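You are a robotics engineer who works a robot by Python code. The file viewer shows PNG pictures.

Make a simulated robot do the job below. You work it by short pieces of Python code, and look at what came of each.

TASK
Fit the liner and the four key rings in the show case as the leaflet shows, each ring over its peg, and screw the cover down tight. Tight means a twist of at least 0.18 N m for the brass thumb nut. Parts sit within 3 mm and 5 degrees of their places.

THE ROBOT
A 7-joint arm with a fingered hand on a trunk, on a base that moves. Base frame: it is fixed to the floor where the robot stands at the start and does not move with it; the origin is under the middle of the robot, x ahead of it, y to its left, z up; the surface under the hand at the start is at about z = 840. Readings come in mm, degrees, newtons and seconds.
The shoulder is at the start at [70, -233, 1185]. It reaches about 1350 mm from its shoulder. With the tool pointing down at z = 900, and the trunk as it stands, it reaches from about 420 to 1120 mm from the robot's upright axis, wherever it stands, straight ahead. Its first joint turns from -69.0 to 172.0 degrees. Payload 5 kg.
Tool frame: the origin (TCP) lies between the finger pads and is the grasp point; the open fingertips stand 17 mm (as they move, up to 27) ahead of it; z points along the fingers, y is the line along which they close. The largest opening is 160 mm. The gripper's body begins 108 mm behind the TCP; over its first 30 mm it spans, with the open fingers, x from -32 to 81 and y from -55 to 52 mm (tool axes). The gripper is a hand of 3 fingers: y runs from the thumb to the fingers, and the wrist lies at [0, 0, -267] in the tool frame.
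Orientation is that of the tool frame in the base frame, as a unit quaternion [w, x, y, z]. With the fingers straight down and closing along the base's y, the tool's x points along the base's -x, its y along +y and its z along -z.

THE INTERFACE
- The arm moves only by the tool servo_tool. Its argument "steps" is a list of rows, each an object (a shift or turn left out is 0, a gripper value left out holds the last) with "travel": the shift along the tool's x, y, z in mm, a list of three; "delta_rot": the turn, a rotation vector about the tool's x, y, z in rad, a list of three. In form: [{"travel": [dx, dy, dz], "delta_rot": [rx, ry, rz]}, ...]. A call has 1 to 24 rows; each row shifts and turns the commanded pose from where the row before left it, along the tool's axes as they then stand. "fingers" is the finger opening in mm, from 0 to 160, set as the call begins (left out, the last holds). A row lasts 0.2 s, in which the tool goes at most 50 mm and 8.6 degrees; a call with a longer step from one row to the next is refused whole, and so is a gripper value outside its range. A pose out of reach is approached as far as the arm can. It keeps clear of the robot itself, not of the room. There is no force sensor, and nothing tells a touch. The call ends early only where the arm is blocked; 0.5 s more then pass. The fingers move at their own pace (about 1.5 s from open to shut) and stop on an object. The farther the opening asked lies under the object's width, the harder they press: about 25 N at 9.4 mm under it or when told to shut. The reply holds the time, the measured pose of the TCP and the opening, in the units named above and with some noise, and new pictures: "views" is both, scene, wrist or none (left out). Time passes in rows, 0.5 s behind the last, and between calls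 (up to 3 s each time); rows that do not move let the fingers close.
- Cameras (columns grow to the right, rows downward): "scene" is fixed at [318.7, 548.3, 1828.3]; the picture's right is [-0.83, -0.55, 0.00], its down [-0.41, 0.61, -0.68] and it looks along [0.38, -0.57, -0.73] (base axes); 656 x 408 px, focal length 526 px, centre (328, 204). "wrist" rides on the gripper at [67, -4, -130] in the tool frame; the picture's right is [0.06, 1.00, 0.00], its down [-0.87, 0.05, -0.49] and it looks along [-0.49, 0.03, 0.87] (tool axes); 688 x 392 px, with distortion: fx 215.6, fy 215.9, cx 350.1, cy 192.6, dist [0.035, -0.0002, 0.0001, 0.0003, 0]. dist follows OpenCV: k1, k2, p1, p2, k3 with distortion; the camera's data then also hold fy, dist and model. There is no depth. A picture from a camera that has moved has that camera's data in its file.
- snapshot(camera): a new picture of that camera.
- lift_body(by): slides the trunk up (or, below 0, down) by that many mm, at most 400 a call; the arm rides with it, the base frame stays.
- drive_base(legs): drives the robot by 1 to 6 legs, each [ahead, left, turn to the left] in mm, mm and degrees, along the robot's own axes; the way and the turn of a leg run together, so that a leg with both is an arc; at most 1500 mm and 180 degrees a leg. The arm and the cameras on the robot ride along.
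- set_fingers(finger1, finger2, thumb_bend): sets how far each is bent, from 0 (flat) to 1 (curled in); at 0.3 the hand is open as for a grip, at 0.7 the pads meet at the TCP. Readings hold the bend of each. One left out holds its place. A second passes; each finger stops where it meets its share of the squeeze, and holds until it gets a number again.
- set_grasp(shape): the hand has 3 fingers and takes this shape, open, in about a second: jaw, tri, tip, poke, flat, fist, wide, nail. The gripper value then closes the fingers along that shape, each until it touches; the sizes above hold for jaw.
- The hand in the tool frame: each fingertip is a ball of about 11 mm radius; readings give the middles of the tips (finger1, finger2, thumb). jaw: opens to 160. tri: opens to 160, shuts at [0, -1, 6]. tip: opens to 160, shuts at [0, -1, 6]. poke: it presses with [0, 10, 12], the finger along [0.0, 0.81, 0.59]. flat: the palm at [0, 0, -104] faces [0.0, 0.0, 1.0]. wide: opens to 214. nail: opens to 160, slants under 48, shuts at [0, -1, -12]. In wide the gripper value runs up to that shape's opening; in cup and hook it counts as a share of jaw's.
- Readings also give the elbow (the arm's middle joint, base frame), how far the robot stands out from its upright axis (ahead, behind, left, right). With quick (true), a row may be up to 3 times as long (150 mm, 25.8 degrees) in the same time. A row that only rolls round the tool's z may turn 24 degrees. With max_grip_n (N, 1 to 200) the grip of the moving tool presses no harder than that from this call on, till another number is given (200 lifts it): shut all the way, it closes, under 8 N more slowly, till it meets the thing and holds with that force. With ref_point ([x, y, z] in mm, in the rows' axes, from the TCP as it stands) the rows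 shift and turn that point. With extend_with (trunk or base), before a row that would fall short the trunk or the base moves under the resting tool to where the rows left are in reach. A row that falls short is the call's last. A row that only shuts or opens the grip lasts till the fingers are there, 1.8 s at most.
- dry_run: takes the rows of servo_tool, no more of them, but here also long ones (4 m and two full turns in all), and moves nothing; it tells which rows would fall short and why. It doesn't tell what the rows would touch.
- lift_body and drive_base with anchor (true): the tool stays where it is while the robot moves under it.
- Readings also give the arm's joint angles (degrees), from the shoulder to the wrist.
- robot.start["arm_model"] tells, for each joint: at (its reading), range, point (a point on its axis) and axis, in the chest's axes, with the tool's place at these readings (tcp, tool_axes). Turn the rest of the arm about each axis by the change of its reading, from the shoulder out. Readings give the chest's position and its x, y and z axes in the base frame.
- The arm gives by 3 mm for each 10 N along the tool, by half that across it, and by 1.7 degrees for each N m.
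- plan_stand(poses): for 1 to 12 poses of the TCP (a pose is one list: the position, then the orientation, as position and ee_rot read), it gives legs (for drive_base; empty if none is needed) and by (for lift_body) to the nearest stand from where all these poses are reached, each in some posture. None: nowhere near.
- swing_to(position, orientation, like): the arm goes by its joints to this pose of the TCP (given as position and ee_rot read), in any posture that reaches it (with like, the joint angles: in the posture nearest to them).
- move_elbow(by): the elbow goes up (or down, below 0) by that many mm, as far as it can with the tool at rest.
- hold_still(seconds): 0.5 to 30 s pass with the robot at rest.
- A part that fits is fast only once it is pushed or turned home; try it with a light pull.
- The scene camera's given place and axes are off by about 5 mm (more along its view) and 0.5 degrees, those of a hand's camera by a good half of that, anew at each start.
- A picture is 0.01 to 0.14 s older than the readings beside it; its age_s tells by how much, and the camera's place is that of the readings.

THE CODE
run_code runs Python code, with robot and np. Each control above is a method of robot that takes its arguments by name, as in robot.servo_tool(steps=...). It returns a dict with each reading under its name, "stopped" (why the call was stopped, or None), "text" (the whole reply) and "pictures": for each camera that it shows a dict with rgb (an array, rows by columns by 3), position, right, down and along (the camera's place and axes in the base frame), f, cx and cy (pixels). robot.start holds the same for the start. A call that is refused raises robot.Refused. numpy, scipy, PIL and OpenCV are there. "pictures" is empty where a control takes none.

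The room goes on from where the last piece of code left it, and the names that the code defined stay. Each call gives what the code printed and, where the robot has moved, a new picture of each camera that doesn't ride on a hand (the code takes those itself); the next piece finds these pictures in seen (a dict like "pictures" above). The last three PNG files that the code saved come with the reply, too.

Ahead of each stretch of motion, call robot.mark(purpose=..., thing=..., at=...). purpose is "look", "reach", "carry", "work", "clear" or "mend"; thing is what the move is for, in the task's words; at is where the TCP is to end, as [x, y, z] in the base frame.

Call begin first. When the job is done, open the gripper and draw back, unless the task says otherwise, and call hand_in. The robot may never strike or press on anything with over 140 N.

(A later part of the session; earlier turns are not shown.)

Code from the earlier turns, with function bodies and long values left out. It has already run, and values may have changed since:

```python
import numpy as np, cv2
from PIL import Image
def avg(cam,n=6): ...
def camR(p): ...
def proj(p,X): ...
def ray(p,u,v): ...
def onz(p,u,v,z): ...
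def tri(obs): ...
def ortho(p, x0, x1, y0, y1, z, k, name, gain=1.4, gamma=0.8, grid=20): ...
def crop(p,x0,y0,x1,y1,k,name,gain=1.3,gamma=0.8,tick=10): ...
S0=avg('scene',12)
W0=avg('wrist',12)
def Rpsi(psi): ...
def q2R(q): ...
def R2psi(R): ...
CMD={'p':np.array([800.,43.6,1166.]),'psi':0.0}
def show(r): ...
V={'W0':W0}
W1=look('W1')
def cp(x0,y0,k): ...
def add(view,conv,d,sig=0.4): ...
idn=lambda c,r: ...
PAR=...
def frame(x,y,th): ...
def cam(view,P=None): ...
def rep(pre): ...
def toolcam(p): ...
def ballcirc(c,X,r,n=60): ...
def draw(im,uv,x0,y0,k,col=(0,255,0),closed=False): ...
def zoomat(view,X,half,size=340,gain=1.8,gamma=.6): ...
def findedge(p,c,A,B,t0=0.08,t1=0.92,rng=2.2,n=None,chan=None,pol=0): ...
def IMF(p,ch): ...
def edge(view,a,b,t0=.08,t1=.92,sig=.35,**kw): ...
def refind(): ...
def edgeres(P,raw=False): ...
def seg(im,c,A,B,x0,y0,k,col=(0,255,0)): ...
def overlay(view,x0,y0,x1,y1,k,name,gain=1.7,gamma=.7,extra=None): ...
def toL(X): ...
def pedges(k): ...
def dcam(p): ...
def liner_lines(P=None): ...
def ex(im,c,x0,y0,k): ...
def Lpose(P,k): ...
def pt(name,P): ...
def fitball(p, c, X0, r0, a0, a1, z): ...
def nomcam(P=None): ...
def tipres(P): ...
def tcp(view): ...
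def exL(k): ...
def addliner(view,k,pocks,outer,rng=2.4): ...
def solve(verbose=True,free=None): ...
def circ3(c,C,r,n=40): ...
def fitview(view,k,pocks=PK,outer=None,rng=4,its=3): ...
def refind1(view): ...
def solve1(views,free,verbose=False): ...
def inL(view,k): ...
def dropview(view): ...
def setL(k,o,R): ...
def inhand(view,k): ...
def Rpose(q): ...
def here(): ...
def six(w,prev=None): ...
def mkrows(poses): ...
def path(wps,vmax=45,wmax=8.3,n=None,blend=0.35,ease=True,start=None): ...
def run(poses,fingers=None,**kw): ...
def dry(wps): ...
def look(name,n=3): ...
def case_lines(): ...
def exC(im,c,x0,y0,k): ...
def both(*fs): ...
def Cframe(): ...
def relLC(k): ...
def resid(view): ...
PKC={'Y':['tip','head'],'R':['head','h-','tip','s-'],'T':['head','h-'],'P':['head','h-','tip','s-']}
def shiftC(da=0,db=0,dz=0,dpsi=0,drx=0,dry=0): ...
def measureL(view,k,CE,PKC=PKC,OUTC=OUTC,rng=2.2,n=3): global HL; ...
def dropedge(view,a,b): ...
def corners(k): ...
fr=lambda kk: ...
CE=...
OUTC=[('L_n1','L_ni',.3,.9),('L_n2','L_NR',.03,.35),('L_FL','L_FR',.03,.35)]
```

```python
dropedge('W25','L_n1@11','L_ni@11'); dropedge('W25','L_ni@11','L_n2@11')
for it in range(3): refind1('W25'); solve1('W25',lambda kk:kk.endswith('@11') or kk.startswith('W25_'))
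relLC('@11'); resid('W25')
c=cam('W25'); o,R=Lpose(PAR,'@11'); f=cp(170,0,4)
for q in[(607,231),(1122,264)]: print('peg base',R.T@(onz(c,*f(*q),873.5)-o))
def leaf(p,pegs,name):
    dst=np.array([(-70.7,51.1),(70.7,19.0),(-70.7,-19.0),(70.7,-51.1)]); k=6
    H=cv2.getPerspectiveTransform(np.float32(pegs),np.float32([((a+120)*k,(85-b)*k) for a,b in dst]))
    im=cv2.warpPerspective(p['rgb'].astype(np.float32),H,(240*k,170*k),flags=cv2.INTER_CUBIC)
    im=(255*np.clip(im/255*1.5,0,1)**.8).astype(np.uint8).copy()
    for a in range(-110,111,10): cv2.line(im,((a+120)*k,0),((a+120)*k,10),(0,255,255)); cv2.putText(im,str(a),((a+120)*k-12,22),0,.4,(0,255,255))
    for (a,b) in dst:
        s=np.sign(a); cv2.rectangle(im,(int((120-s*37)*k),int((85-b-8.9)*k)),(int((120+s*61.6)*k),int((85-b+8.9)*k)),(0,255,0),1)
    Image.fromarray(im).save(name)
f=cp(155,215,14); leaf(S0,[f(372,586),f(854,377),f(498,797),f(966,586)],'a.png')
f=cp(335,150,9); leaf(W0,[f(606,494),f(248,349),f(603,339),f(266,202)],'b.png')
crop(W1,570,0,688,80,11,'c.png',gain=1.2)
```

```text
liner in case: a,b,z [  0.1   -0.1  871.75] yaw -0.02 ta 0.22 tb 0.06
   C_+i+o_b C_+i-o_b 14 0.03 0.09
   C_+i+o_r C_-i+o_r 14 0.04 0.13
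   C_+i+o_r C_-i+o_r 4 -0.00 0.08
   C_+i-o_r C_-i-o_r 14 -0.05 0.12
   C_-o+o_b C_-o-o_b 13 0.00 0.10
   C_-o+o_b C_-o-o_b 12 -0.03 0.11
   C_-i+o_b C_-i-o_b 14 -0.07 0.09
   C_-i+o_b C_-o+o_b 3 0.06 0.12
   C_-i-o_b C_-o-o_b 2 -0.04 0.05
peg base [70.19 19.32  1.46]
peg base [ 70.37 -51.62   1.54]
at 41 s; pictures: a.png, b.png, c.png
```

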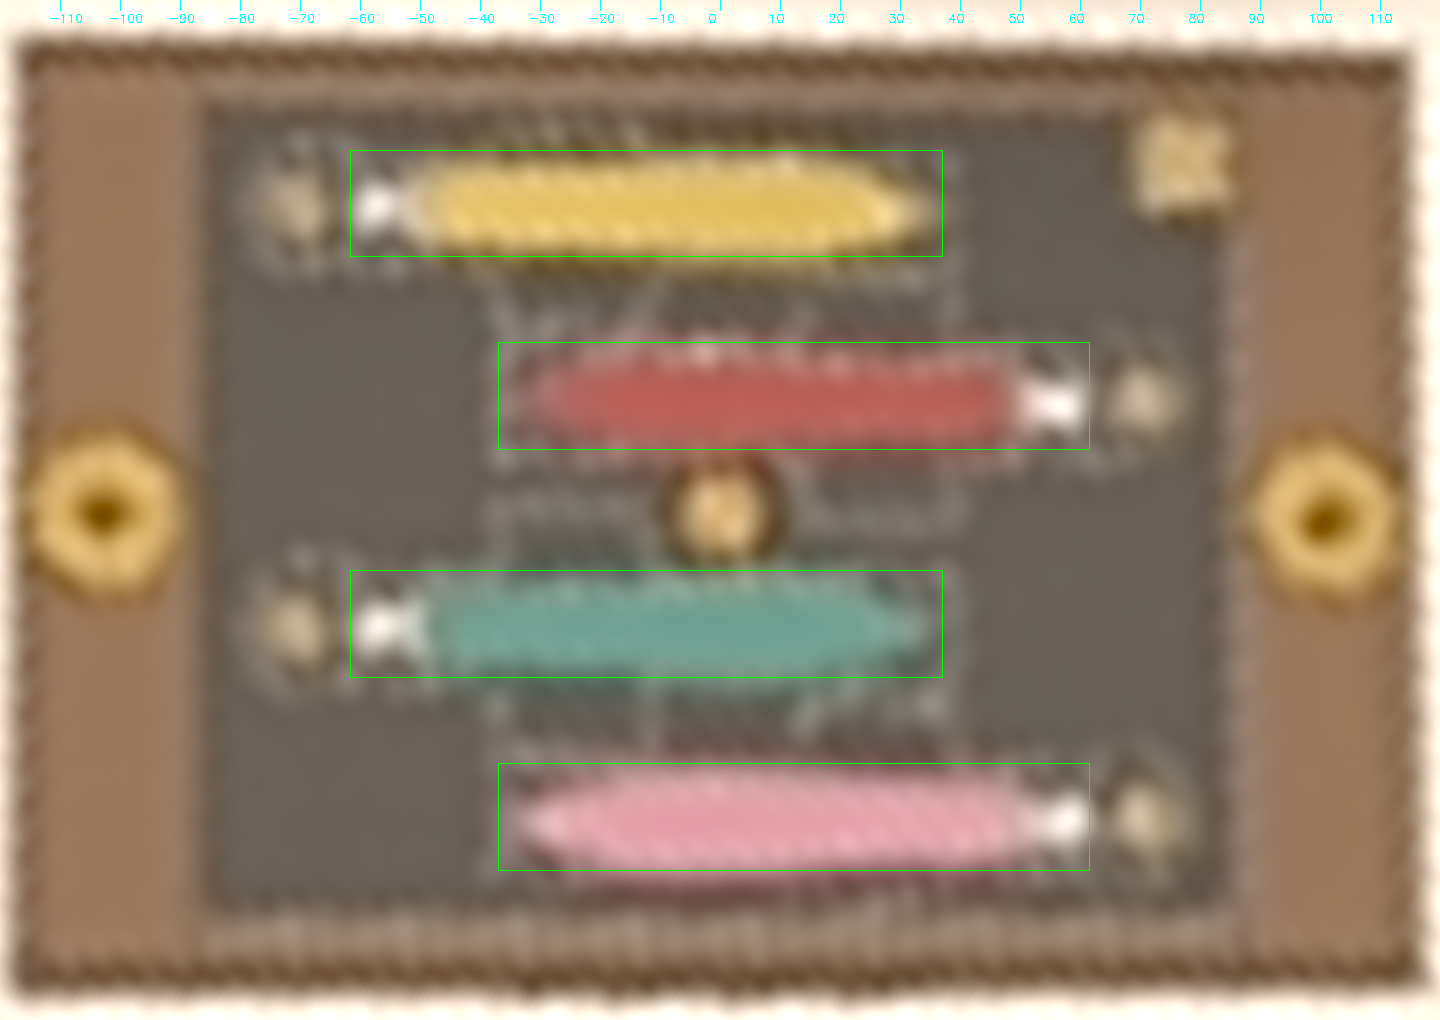

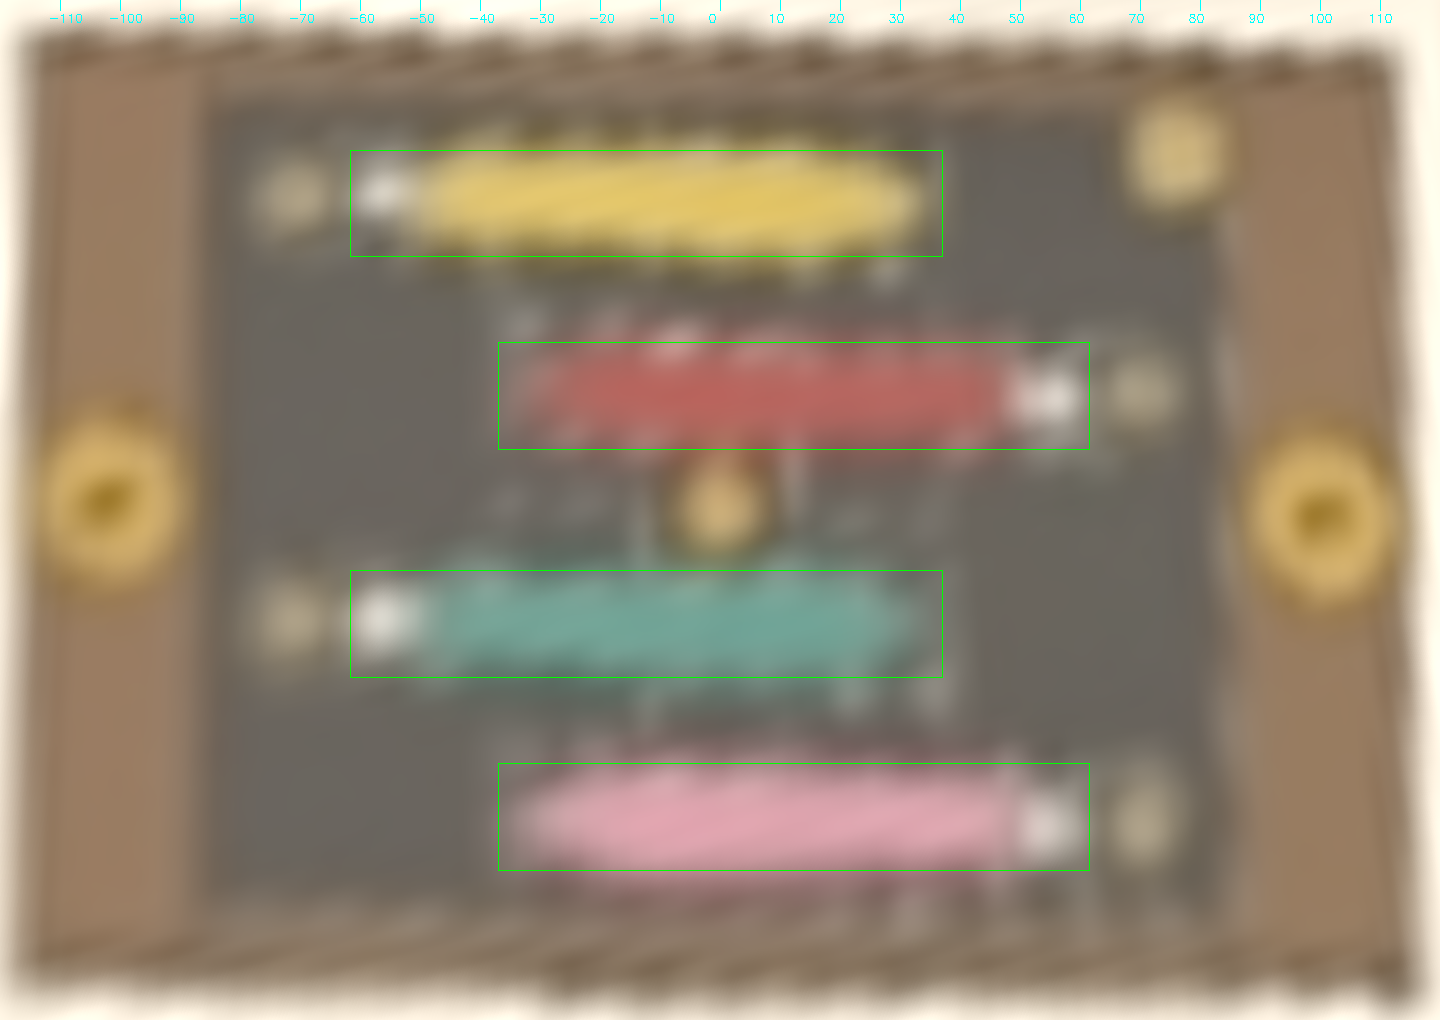

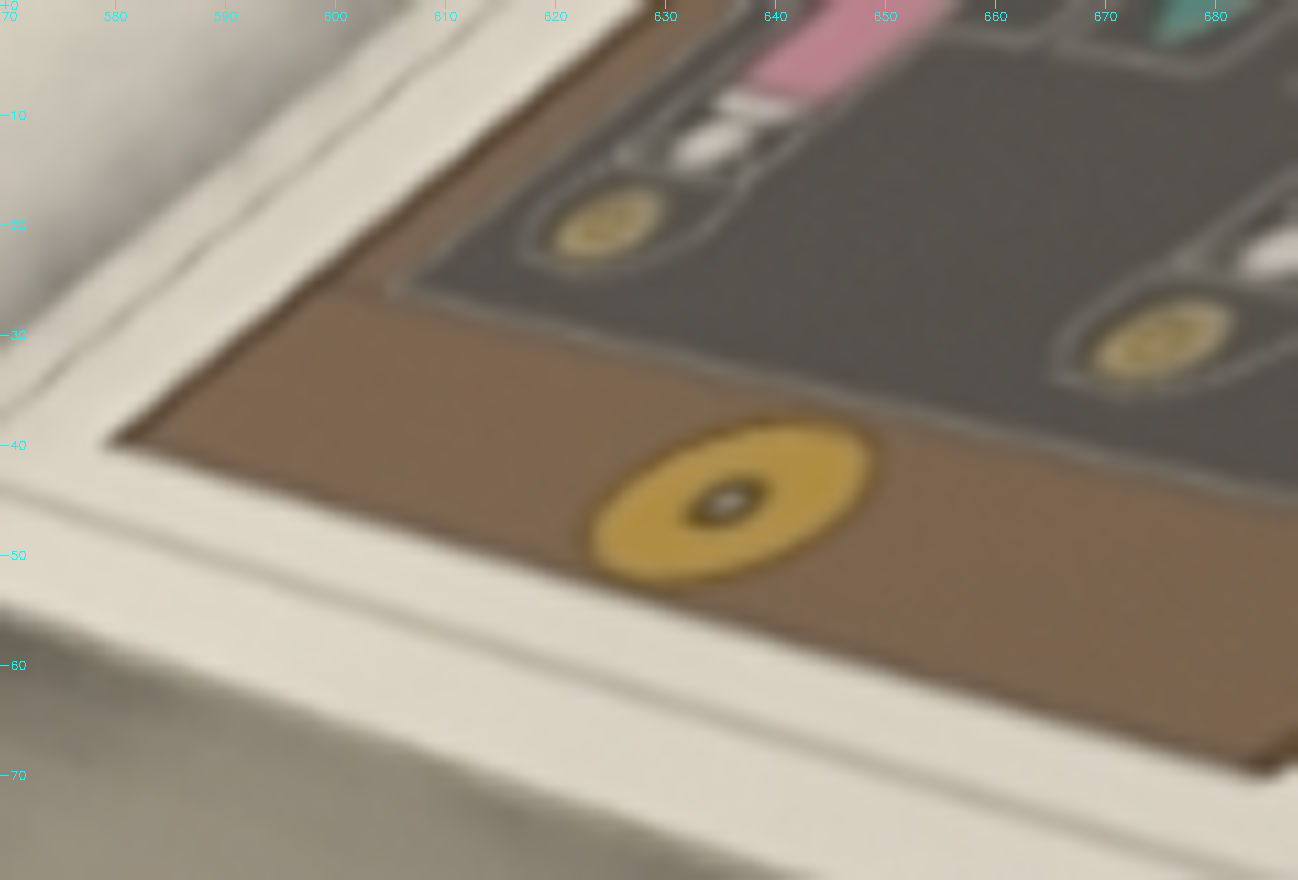

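```python
robot.mark(purpose='clear',thing='liner',at=[612,-287,915])
h=here(); r=run([h+[0,0,8,0,0,0],np.r_[h[:2],912,80,.6,.1]])
robot.mark(purpose='reach',thing='yellow key ring',at=[594,-43,872])
r=run(path([(610,-265,942,80,0,0),(596,-70,942,81.7),(594,-43,905,81.7)],vmax=45),fingers=28)
look('W26',4)
crop(V['W26'],250,30,450,290,5,'a.png',gain=1.3)
ortho(cam('W26'),545,665,-130,30,859.5,8,'b.png',grid=10,gain=1.2)
```

```text
t 41.4 pos [609.8, -286.4, 913.2] psi 80.02 tilt [0.57 0.03] cmd [ 612.48 -287.18  912.  ] 80.0 w 140.0 stop None
   tips [[14.9, 81.2, 5.6], [-15.3, 80.9, 6.1], [0.3, -82.0, 5.0]] q [129.2, 47.6, -129.5, 127.3, -68.0, 14.1, -6.4]
t 43.4 pos [594.6, -41.1, 908.3] psi 81.40 tilt [ 0.07 -0.09] cmd [594. -43. 905.] 81.7 w 34.8 stop None
   tips [[14.7, 25.0, 6.0], [-14.8, 24.2, 6.0], [0.5, -32.1, 5.0]] q [121.8, 23.5, -117.5, 125.1, -62.5, 15.9, 17.0]
at 43 s; pictures: scene, a.png, b.png
```

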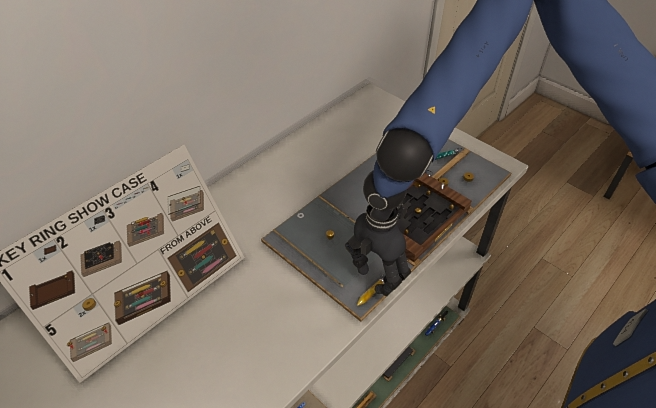

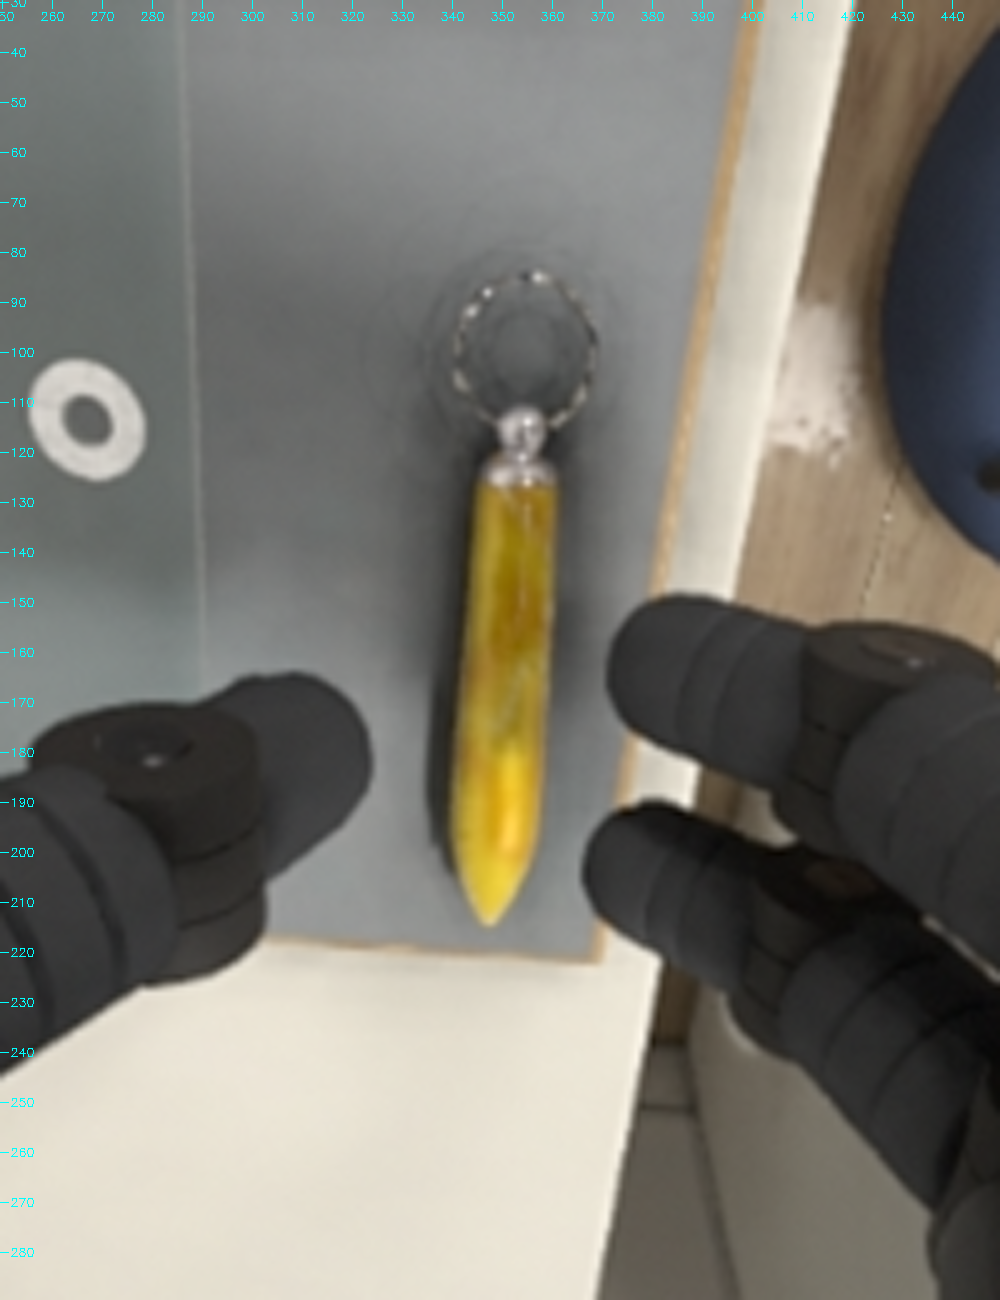

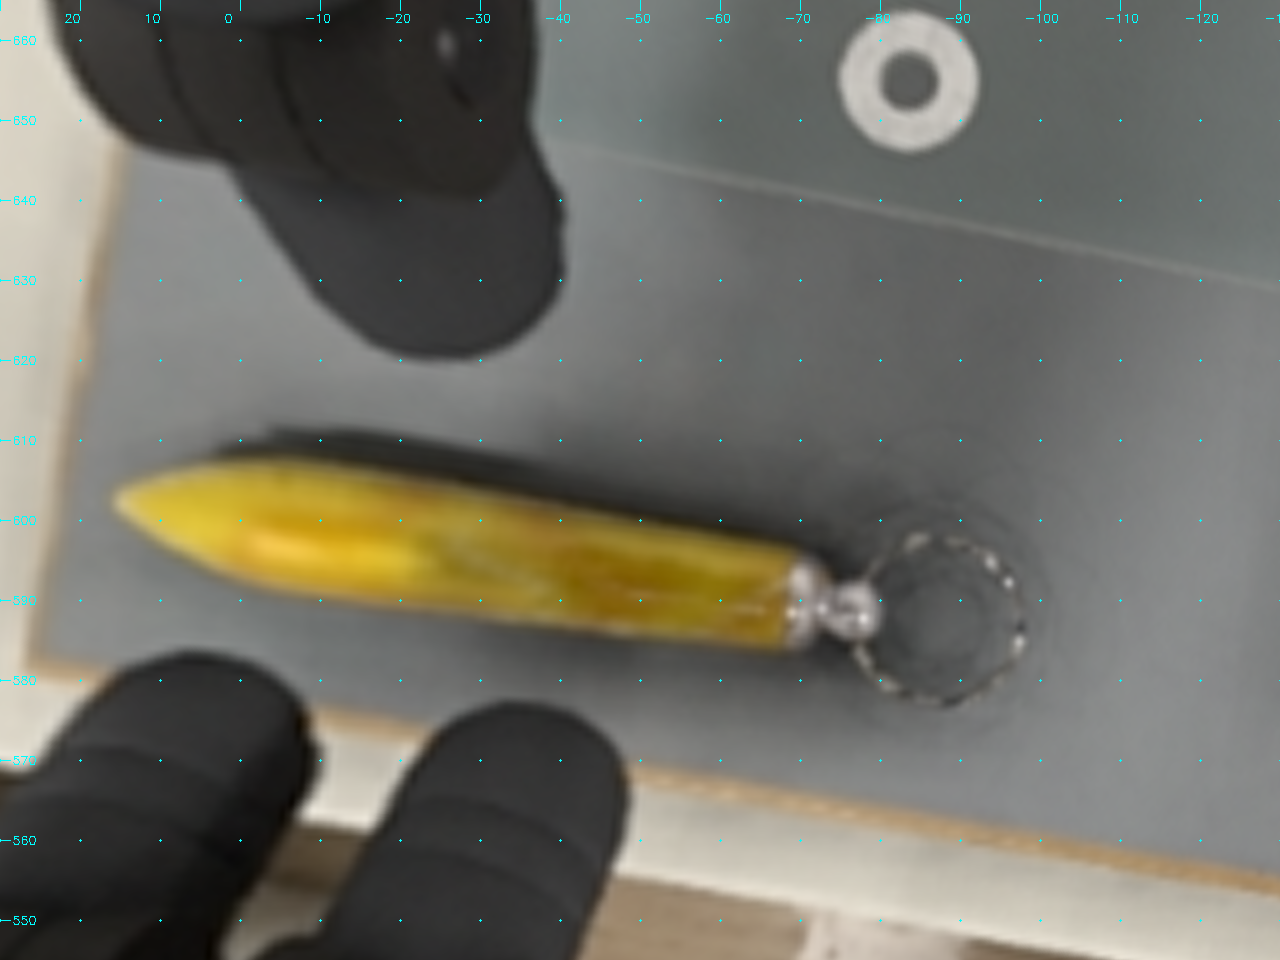

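```python
_pt1=pt
def pt(name,P):
    if name.startswith('=B'):
        o,u,v=frame(P['Bx'],P['By'],P['Bth']); return o+int(name[2]+'1')*P['BL']*u+int(name[3]+'1')*P['BW']*v+[0,0,P['Bz']]
    return _pt1(name,P)
o,u,v=frame(0,0,PAR['Cth']); FLc=np.array([891.6,-23.4,0]); NLc=onz(cam('W26'),*cp(250,30,5)(603,964),852); FRc=onz(cam('W3b'),*cp(0,0,2)(779,686),852)
print(NLc,FRc); ctr=(NLc+FRc)/2
PAR.update(Bx=ctr[0],By=ctr[1],Bth=PAR['Cth'],Bz=852.,BL=abs((FRc-NLc)@u)/2,BW=abs((FRc-NLc)@v)/2)
BE=[('W26','=B--','=B+-',.08,.22),('W26','=B--','=B-+',.01,.15),('W25','=B--','=B+-',.02,.17),('W25','=B--','=B-+',.06,.13),('W19','=B--','=B+-',.02,.17),
    ('W2','=B-+','=B++',.34,.4),('W2','=B-+','=B++',.72,.97),('W2','=B++','=B+-',.03,.45),('W3b','=B-+','=B++',.7,.97),('W3b','=B++','=B+-',.03,.45),('W15','=B-+','=B++',.68,.97),('W15','=B++','=B+-',.03,.45),('W1','=B-+','=B++',.02,.35),('W1','=B-+','=B++',.7,.97),('W1','=B-+','=B--',.02,.3),('W0','=B-+','=B++',.02,.3)]
for e in BE: edge(*e,rng=3,pol=0)
vs=sorted({e[0] for e in BE})
for it in range(3):
    for v_ in vs: refind1(v_)
    solve1(vs,lambda k:k[0]=='B' or k.startswith('W26_'))
rep('B'); rep('W26')
for v_,a,b,e in edgeres(PAR,True):
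    if a[0]=='=': print(v_,a,b,len(e),'%.2f %.2f'%(e.mean(),e.std()))
p_,R_=tcp('W26'); print(p_,p_-CMD['p'],R2psi(R_))
```

```text
[580.04  32.8  852.  ] [ 789.3  -625.86  852.  ]
Bx=686.51(0.1)  By=-300.05(0.3)  Bth=-10.04(0.0)  Bz=849.82(0.4)  BL=309.91(0.5)  BW=161.31(0.3)
W26_0=-0.49(0.6)  W26_1=-1.00(0.6)  W26_2=0.13(0.9)  W26_3=-0.04(0.1)  W26_4=0.00(0.1)  W26_5=0.04(0.1)
W0 =B-+ =B++ 14 -0.27 0.10
W1 =B-+ =B++ 14 -0.42 1.25
W1 =B-+ =B++ 11 -1.10 0.64
W1 =B-+ =B-- 13 0.33 0.91
W15 =B-+ =B++ 14 0.68 0.10
W15 =B++ =B+- 14 0.24 0.15
W19 =B-- =B+- 7 -0.02 0.10
W2 =B-+ =B++ 9 0.81 0.81
W2 =B-+ =B++ 13 -0.07 0.15
W2 =B++ =B+- 14 -0.09 0.09
W25 =B-- =B+- 8 0.05 0.09
W25 =B-- =B-+ 3 0.31 0.31
W26 =B-- =B+- 10 0.00 1.57
W26 =B-- =B-+ 8 0.03 0.24
W3b =B-+ =B++ 14 -0.35 0.42
W3b =B++ =B+- 14 -0.11 0.13
[594.36 -42.65 909.21] [0.36 0.35 4.21] 81.45213778865352
at 43 s; pictures: none, as the robot has not moved
```

```python
x,y=593.3,-42.8
r=run([(x,y,897,82),(x,y,885,82),(x,y,874,82),(x,y,869,82)],fingers=26)
look('W27',3); p_,R_=tcp('W27'); print(p_,p_-CMD['p'],R2psi(R_))
crop(V['W27'],270,50,430,270,6,'a.png',gain=1.5)
```

```text
t 44.9 pos [591.4, -40.4, 872.5] psi 81.97 tilt [0.01 0.16] cmd [593.3 -42.8 869. ] 82.0 w 27.0 stop None
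   tips [[15.0, 23.3, 6.4], [-14.6, 23.1, 6.4], [0.4, -24.9, 5.6]] q [119.0, 22.7, -119.3, 125.2, -61.0, 12.1, 16.8]
[592.54 -41.49 871.12] [-0.76  1.31  2.12] 81.80316556744222
at 45 s; pictures: scene, a.png
```

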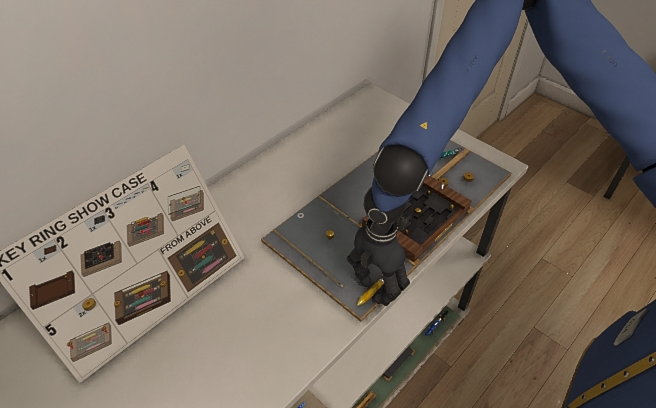

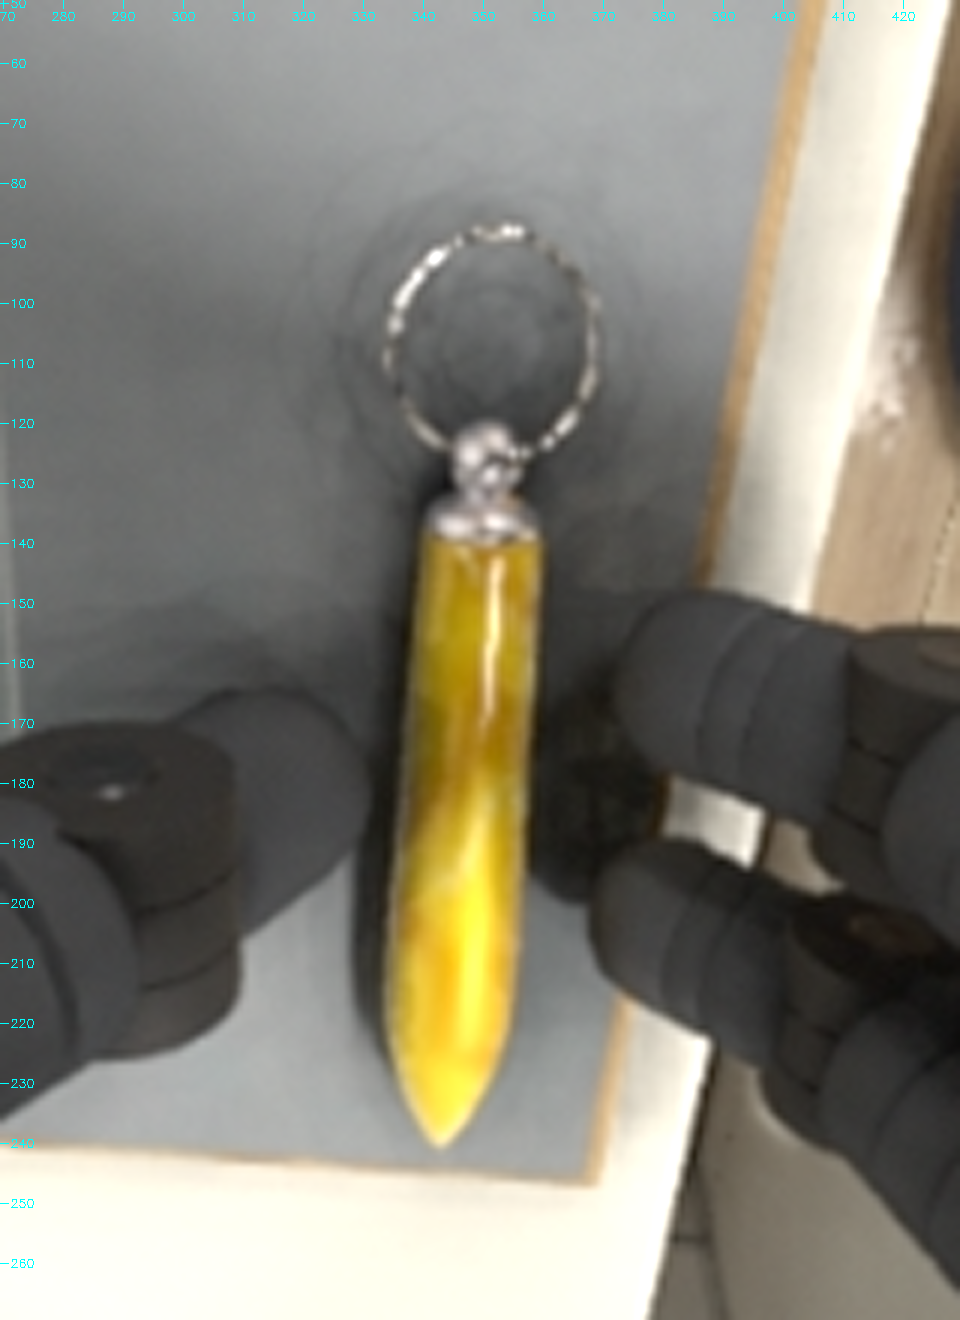

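```python
r=run([here()],fingers=0,max_grip_n=8)
look('W28',3)
crop(V['W28'],270,50,430,270,5,'a.png',gain=1.5)
```

```text
t 46.4 pos [591.6, -40.5, 872.5] psi 81.97 tilt [0.01 0.16] cmd [593.3 -42.8 869. ] 82.0 w 9.3 stop None
   tips [[14.4, 13.2, 6.0], [-15.1, 13.8, 6.4], [0.5, -14.9, 3.9]] q [119.0, 22.8, -119.3, 125.2, -61.0, 12.1, 16.8]
at 46 s; pictures: scene, a.png
```

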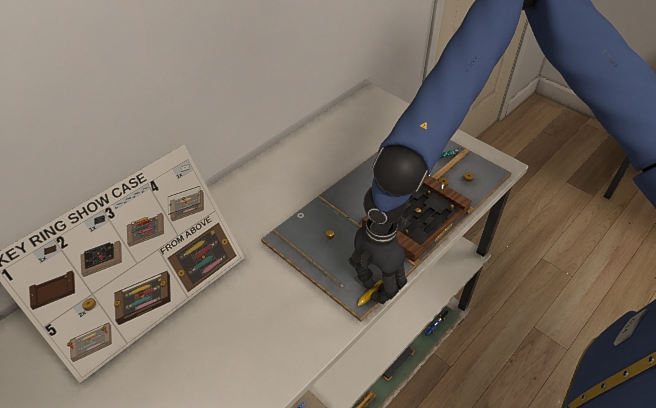

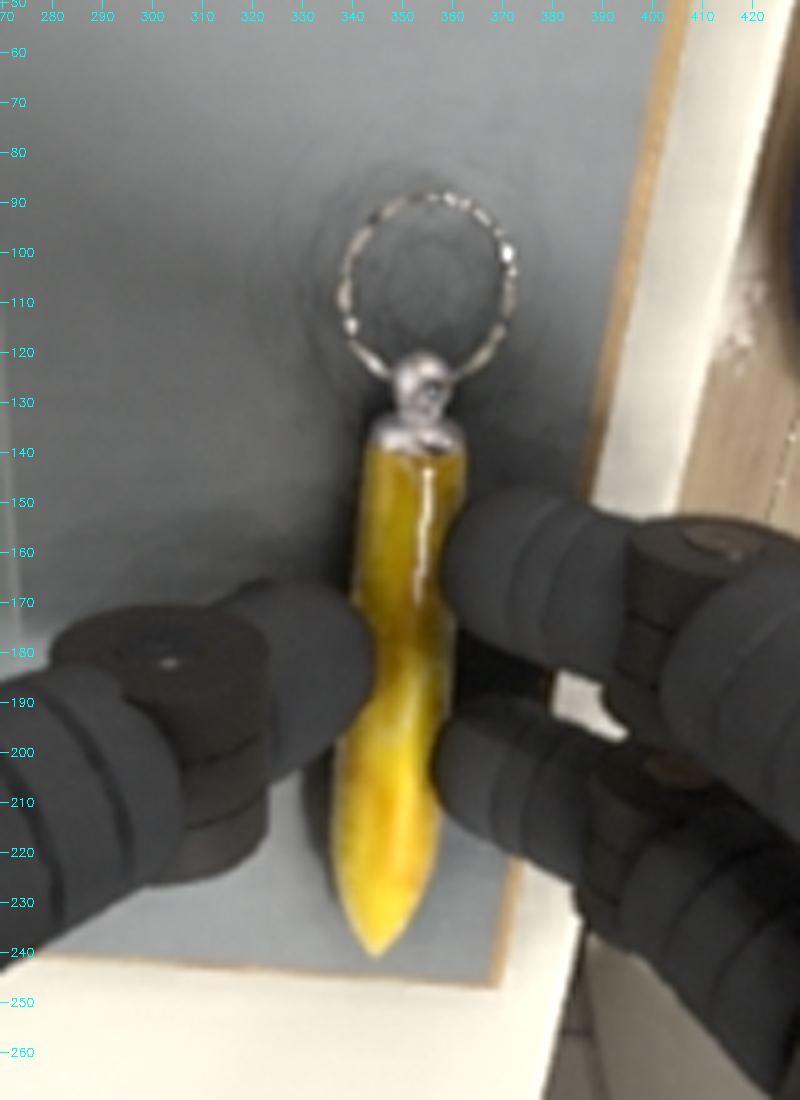

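```python
robot.mark(purpose='carry',thing='yellow key ring',at=[668,-274,892])
h=here(); up=lambda z:here()+[0,0,z,0,0,0]
r=run([up(4),up(11),up(19)])
look('W29',3)
a=crop(V['W28'],290,60,420,260,5,None,gain=1.5); b=crop(V['W29'],290,60,420,260,5,None,gain=1.5)
Image.fromarray(np.hstack([a,b])).save('a.png')
```

```text
t 47.5 pos [591.3, -40.1, 891.0] psi 81.97 tilt [0.17 0.15] cmd [593.3 -42.8 888. ] 82.0 w 0.1 stop None
   tips [[15.3, 9.5, 6.5], [-15.2, 10.2, 5.6], [-0.6, -11.6, 5.0]] q [120.4, 23.2, -118.3, 125.3, -61.8, 13.9, 16.8]
at 47 s; pictures: scene, a.png
```

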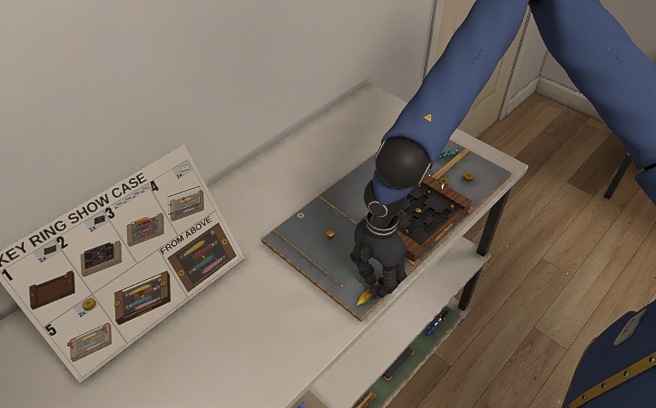

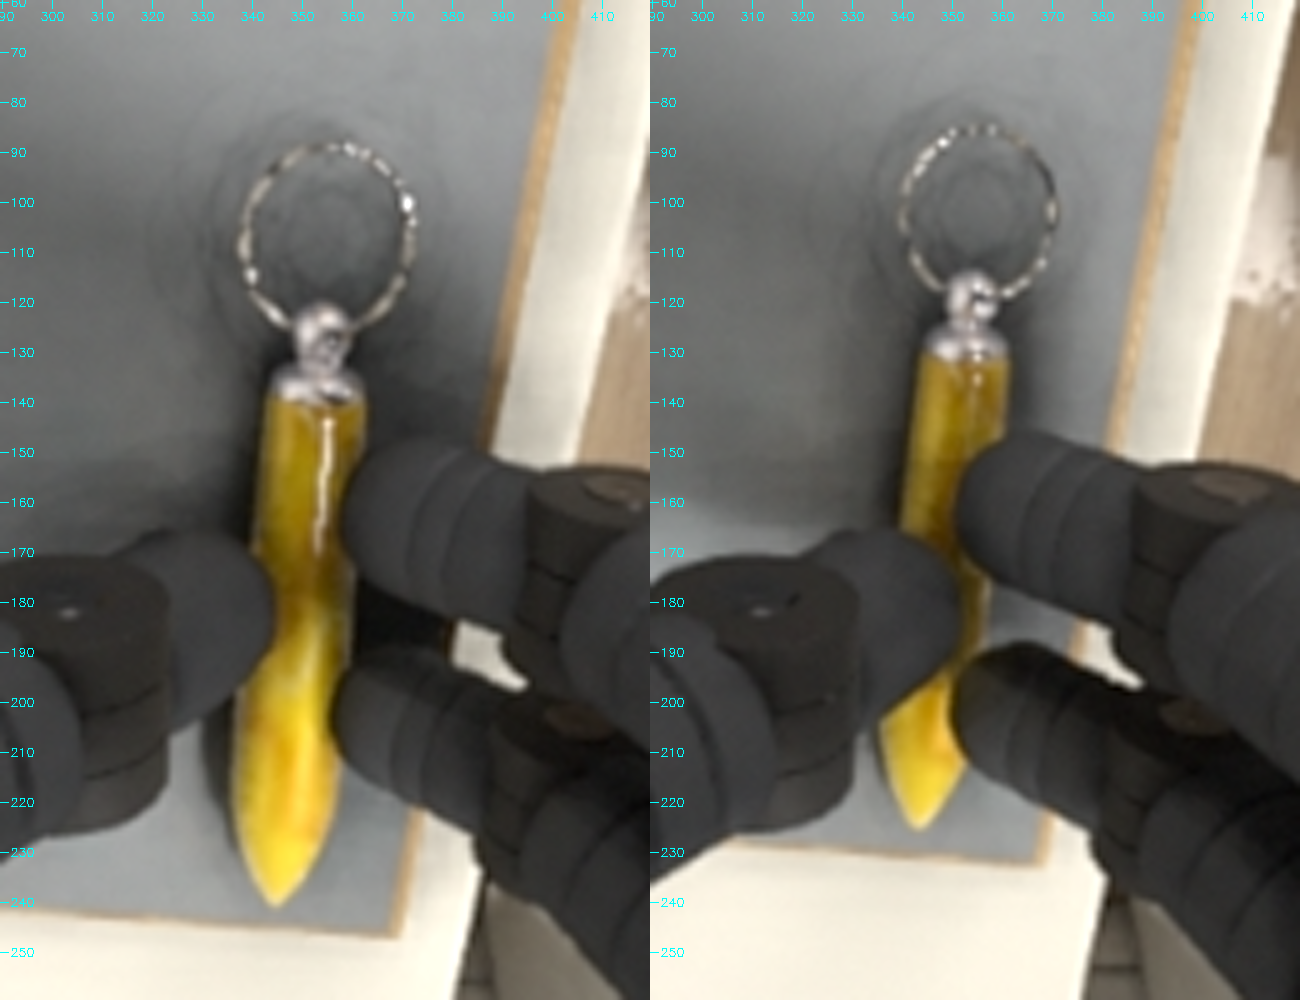

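```python
robot.mark(purpose='mend',thing='yellow key ring',at=[580,-41,868])
r=run([(592,-42.6,888,82,1,0),(588,-42,887,81.6,3,0),(583,-41.3,883,81.2,5,0),(581.2,-41.1,875,81,6,0),(581.2,-41.1,868.5,81,6,0),(581.2,-41.1,865.5,81,6,0)],fingers=46)
look('W30',3); p_,R_=tcp('W30'); print(p_,p_-CMD['p'],R2psi(R_))
for t in r['fingertips']: print(p_+R_@t)
crop(V['W30'],250,50,450,280,5,'a.png',gain=1.5)
ortho(cam('W30'),545,665,-130,30,857,8,'b.png',grid=10,gain=1.4)
```

```text
t 49.0 pos [579.7, -39.4, 866.0] psi 80.89 tilt [ 5.87 -0.71] cmd [581.2 -41.1 865.5] 81.0 w 44.3 stop None
   tips [[14.1, 32.3, 6.4], [-15.4, 33.6, 5.7], [0.6, -34.2, 4.6]] q [119.7, 21.1, -119.4, 129.5, -61.7, 4.9, 22.8]
[582.3  -40.57 866.25] [1.1  0.53 0.75] 80.98949767523821
[549.01 -49.56 856.54]
[552.28 -20.21 857.13]
[616.27 -46.56 865.19]
at 49 s; pictures: scene, a.png, b.png
```

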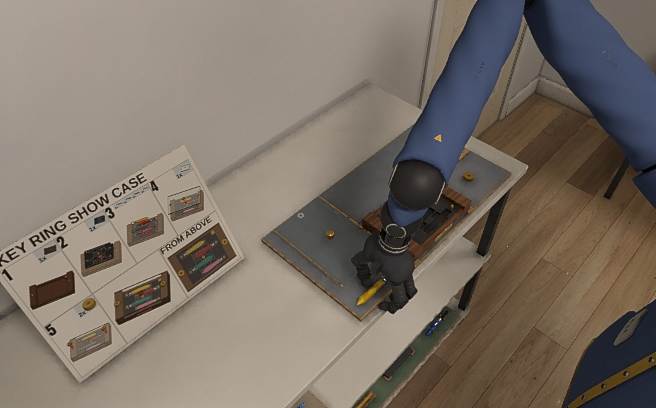

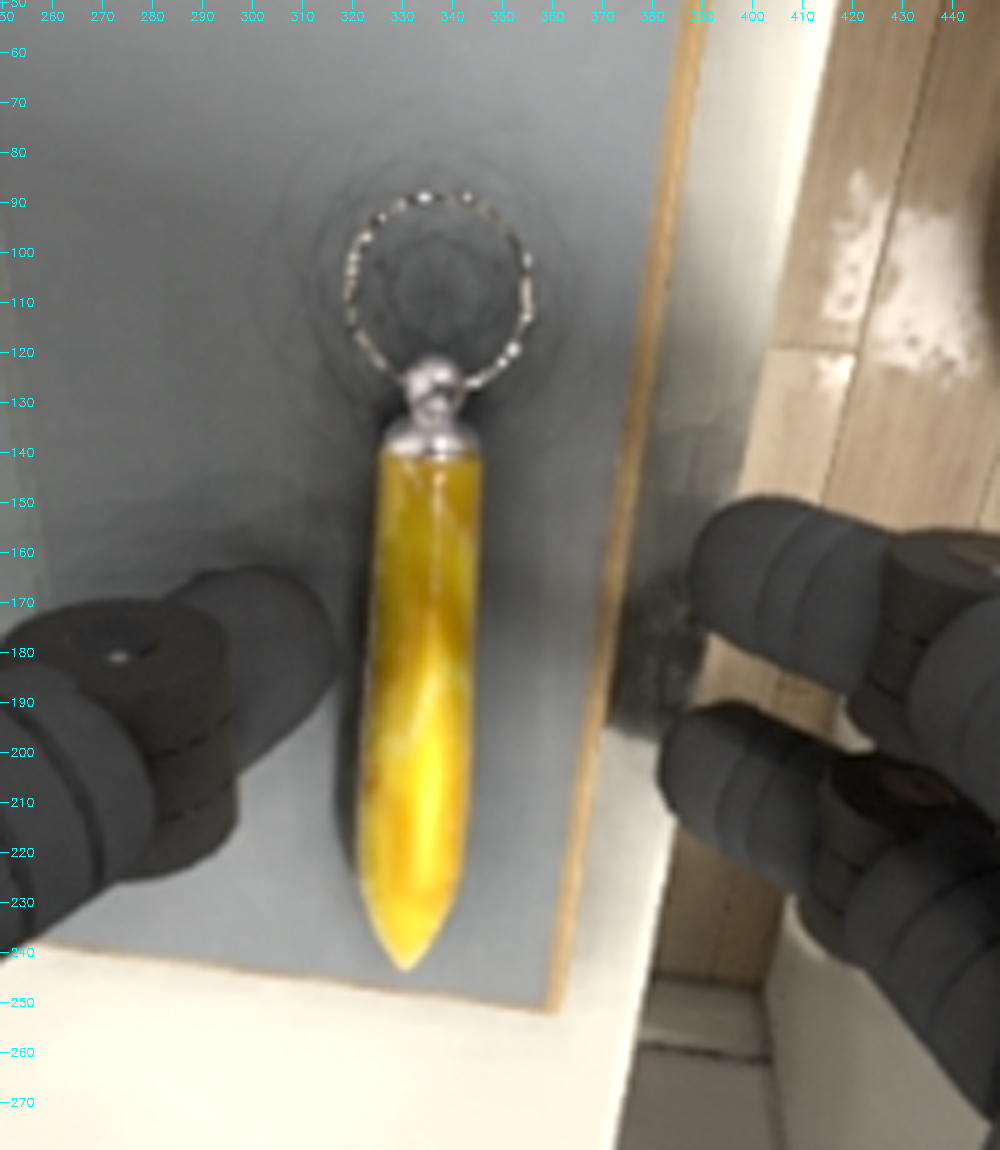

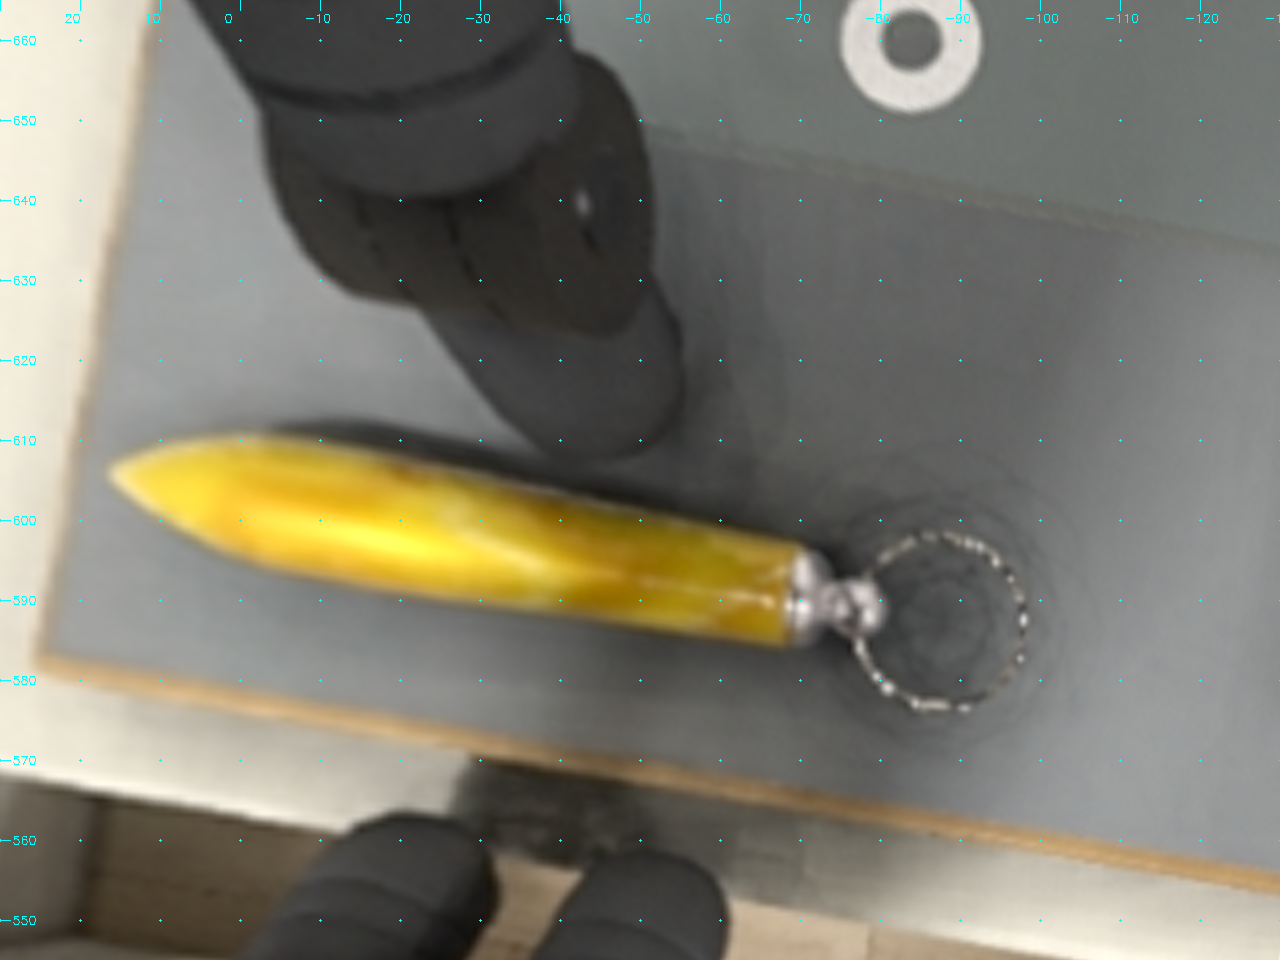

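```python
r=run([here()+[-1.2,.15,1.6,0,0,0]]+[here()+[-1.2,.15,1.6,0,0,0]]*6,fingers=0,max_grip_n=5)
look('W31',3); p_,R_=tcp('W31'); print(p_,p_-CMD['p'],R2psi(R_))
for t in r['fingertips']: print(p_+R_@t)
crop(V['W31'],250,50,450,280,5,'a.png',gain=1.5)
```

```text
t 50.9 pos [578.5, -38.6, 869.8] psi 80.98 tilt [ 5.63 -0.61] cmd [580.   -40.95 867.1 ] 81.0 w 6.7 stop None
   tips [[14.4, 18.5, 6.6], [-14.6, 17.1, 7.0], [-0.3, -15.2, 4.7]] q [119.8, 21.2, -119.1, 129.6, -61.8, 5.3, 22.8]
[579.55 -40.45 870.39] [-0.45  0.5   3.29] 81.00071121714056
[559.77 -51.89 861.97]
[565.72 -23.47 861.73]
[595.   -42.59 867.23]
at 51 s; pictures: scene, a.png
```

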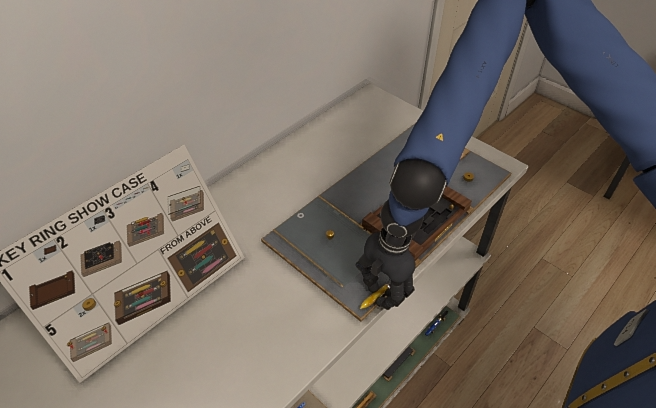

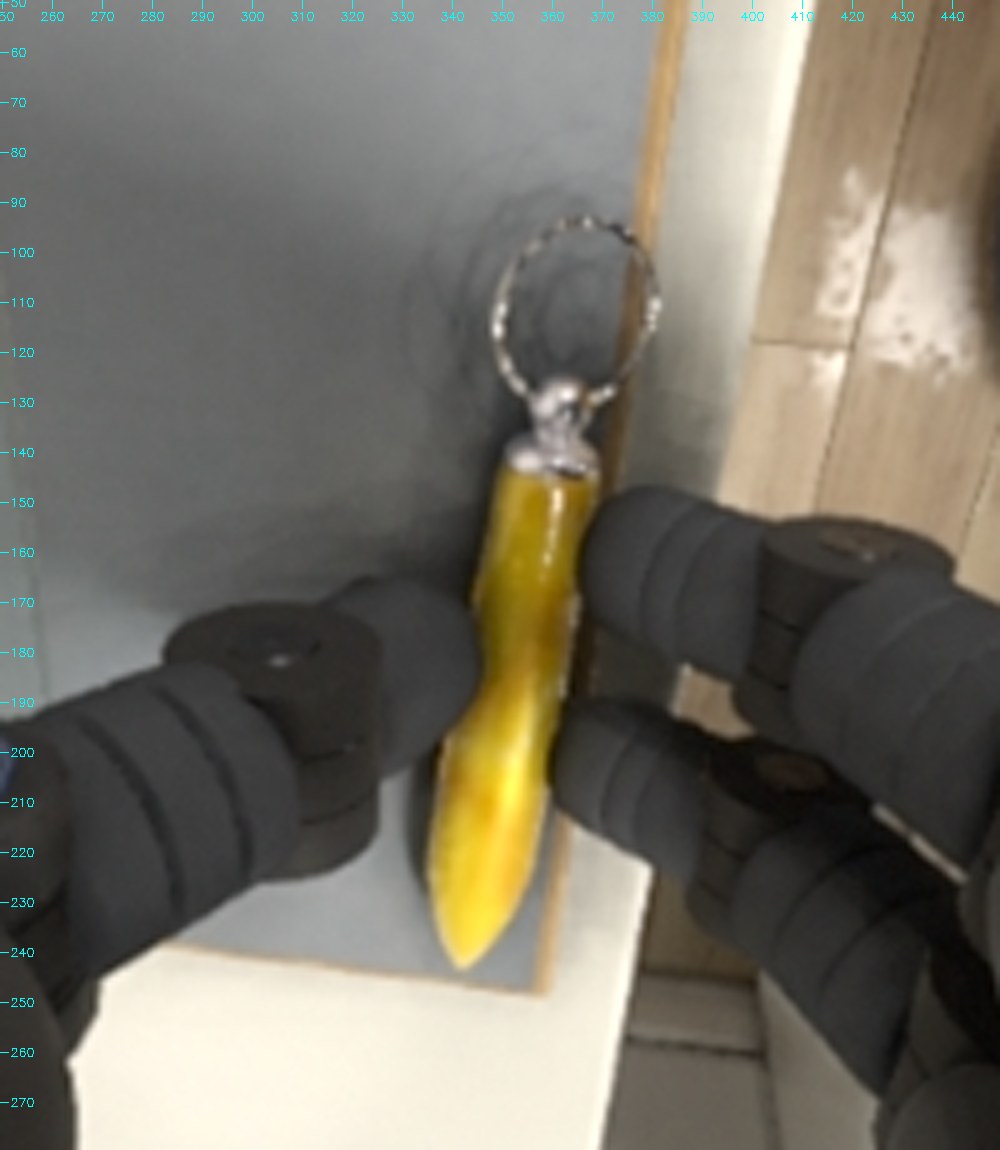

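```python
r=run([here()+[0,0,0,0,0,0],here()+[0,0,-1.5,0,0,0],here()+[0,0,-2.6,0,0,0]],fingers=17)
look('W32',3); p_,R_=tcp('W32'); print(p_,p_-CMD['p'],R2psi(R_))
for t in r['fingertips']: print(p_+R_@t)
crop(V['W32'],250,50,450,280,5,'a.png',gain=1.5)
```

```text
t 52.3 pos [579.5, -38.7, 868.5] psi 80.90 tilt [ 5.86 -0.87] cmd [580.   -40.95 864.5 ] 81.0 w 17.5 stop None
   tips [[15.4, 21.2, 6.6], [-15.4, 19.8, 7.1], [-0.4, -20.4, 4.8]] q [119.7, 21.1, -119.2, 129.6, -61.8, 4.9, 22.9]
[579.46 -41.17 868.59] [-0.54 -0.22  4.09] 80.99966907392005
[556.92 -53.18 859.78]
[563.16 -22.99 859.46]
[600.06 -44.02 865.96]
at 52 s; pictures: scene, a.png
```

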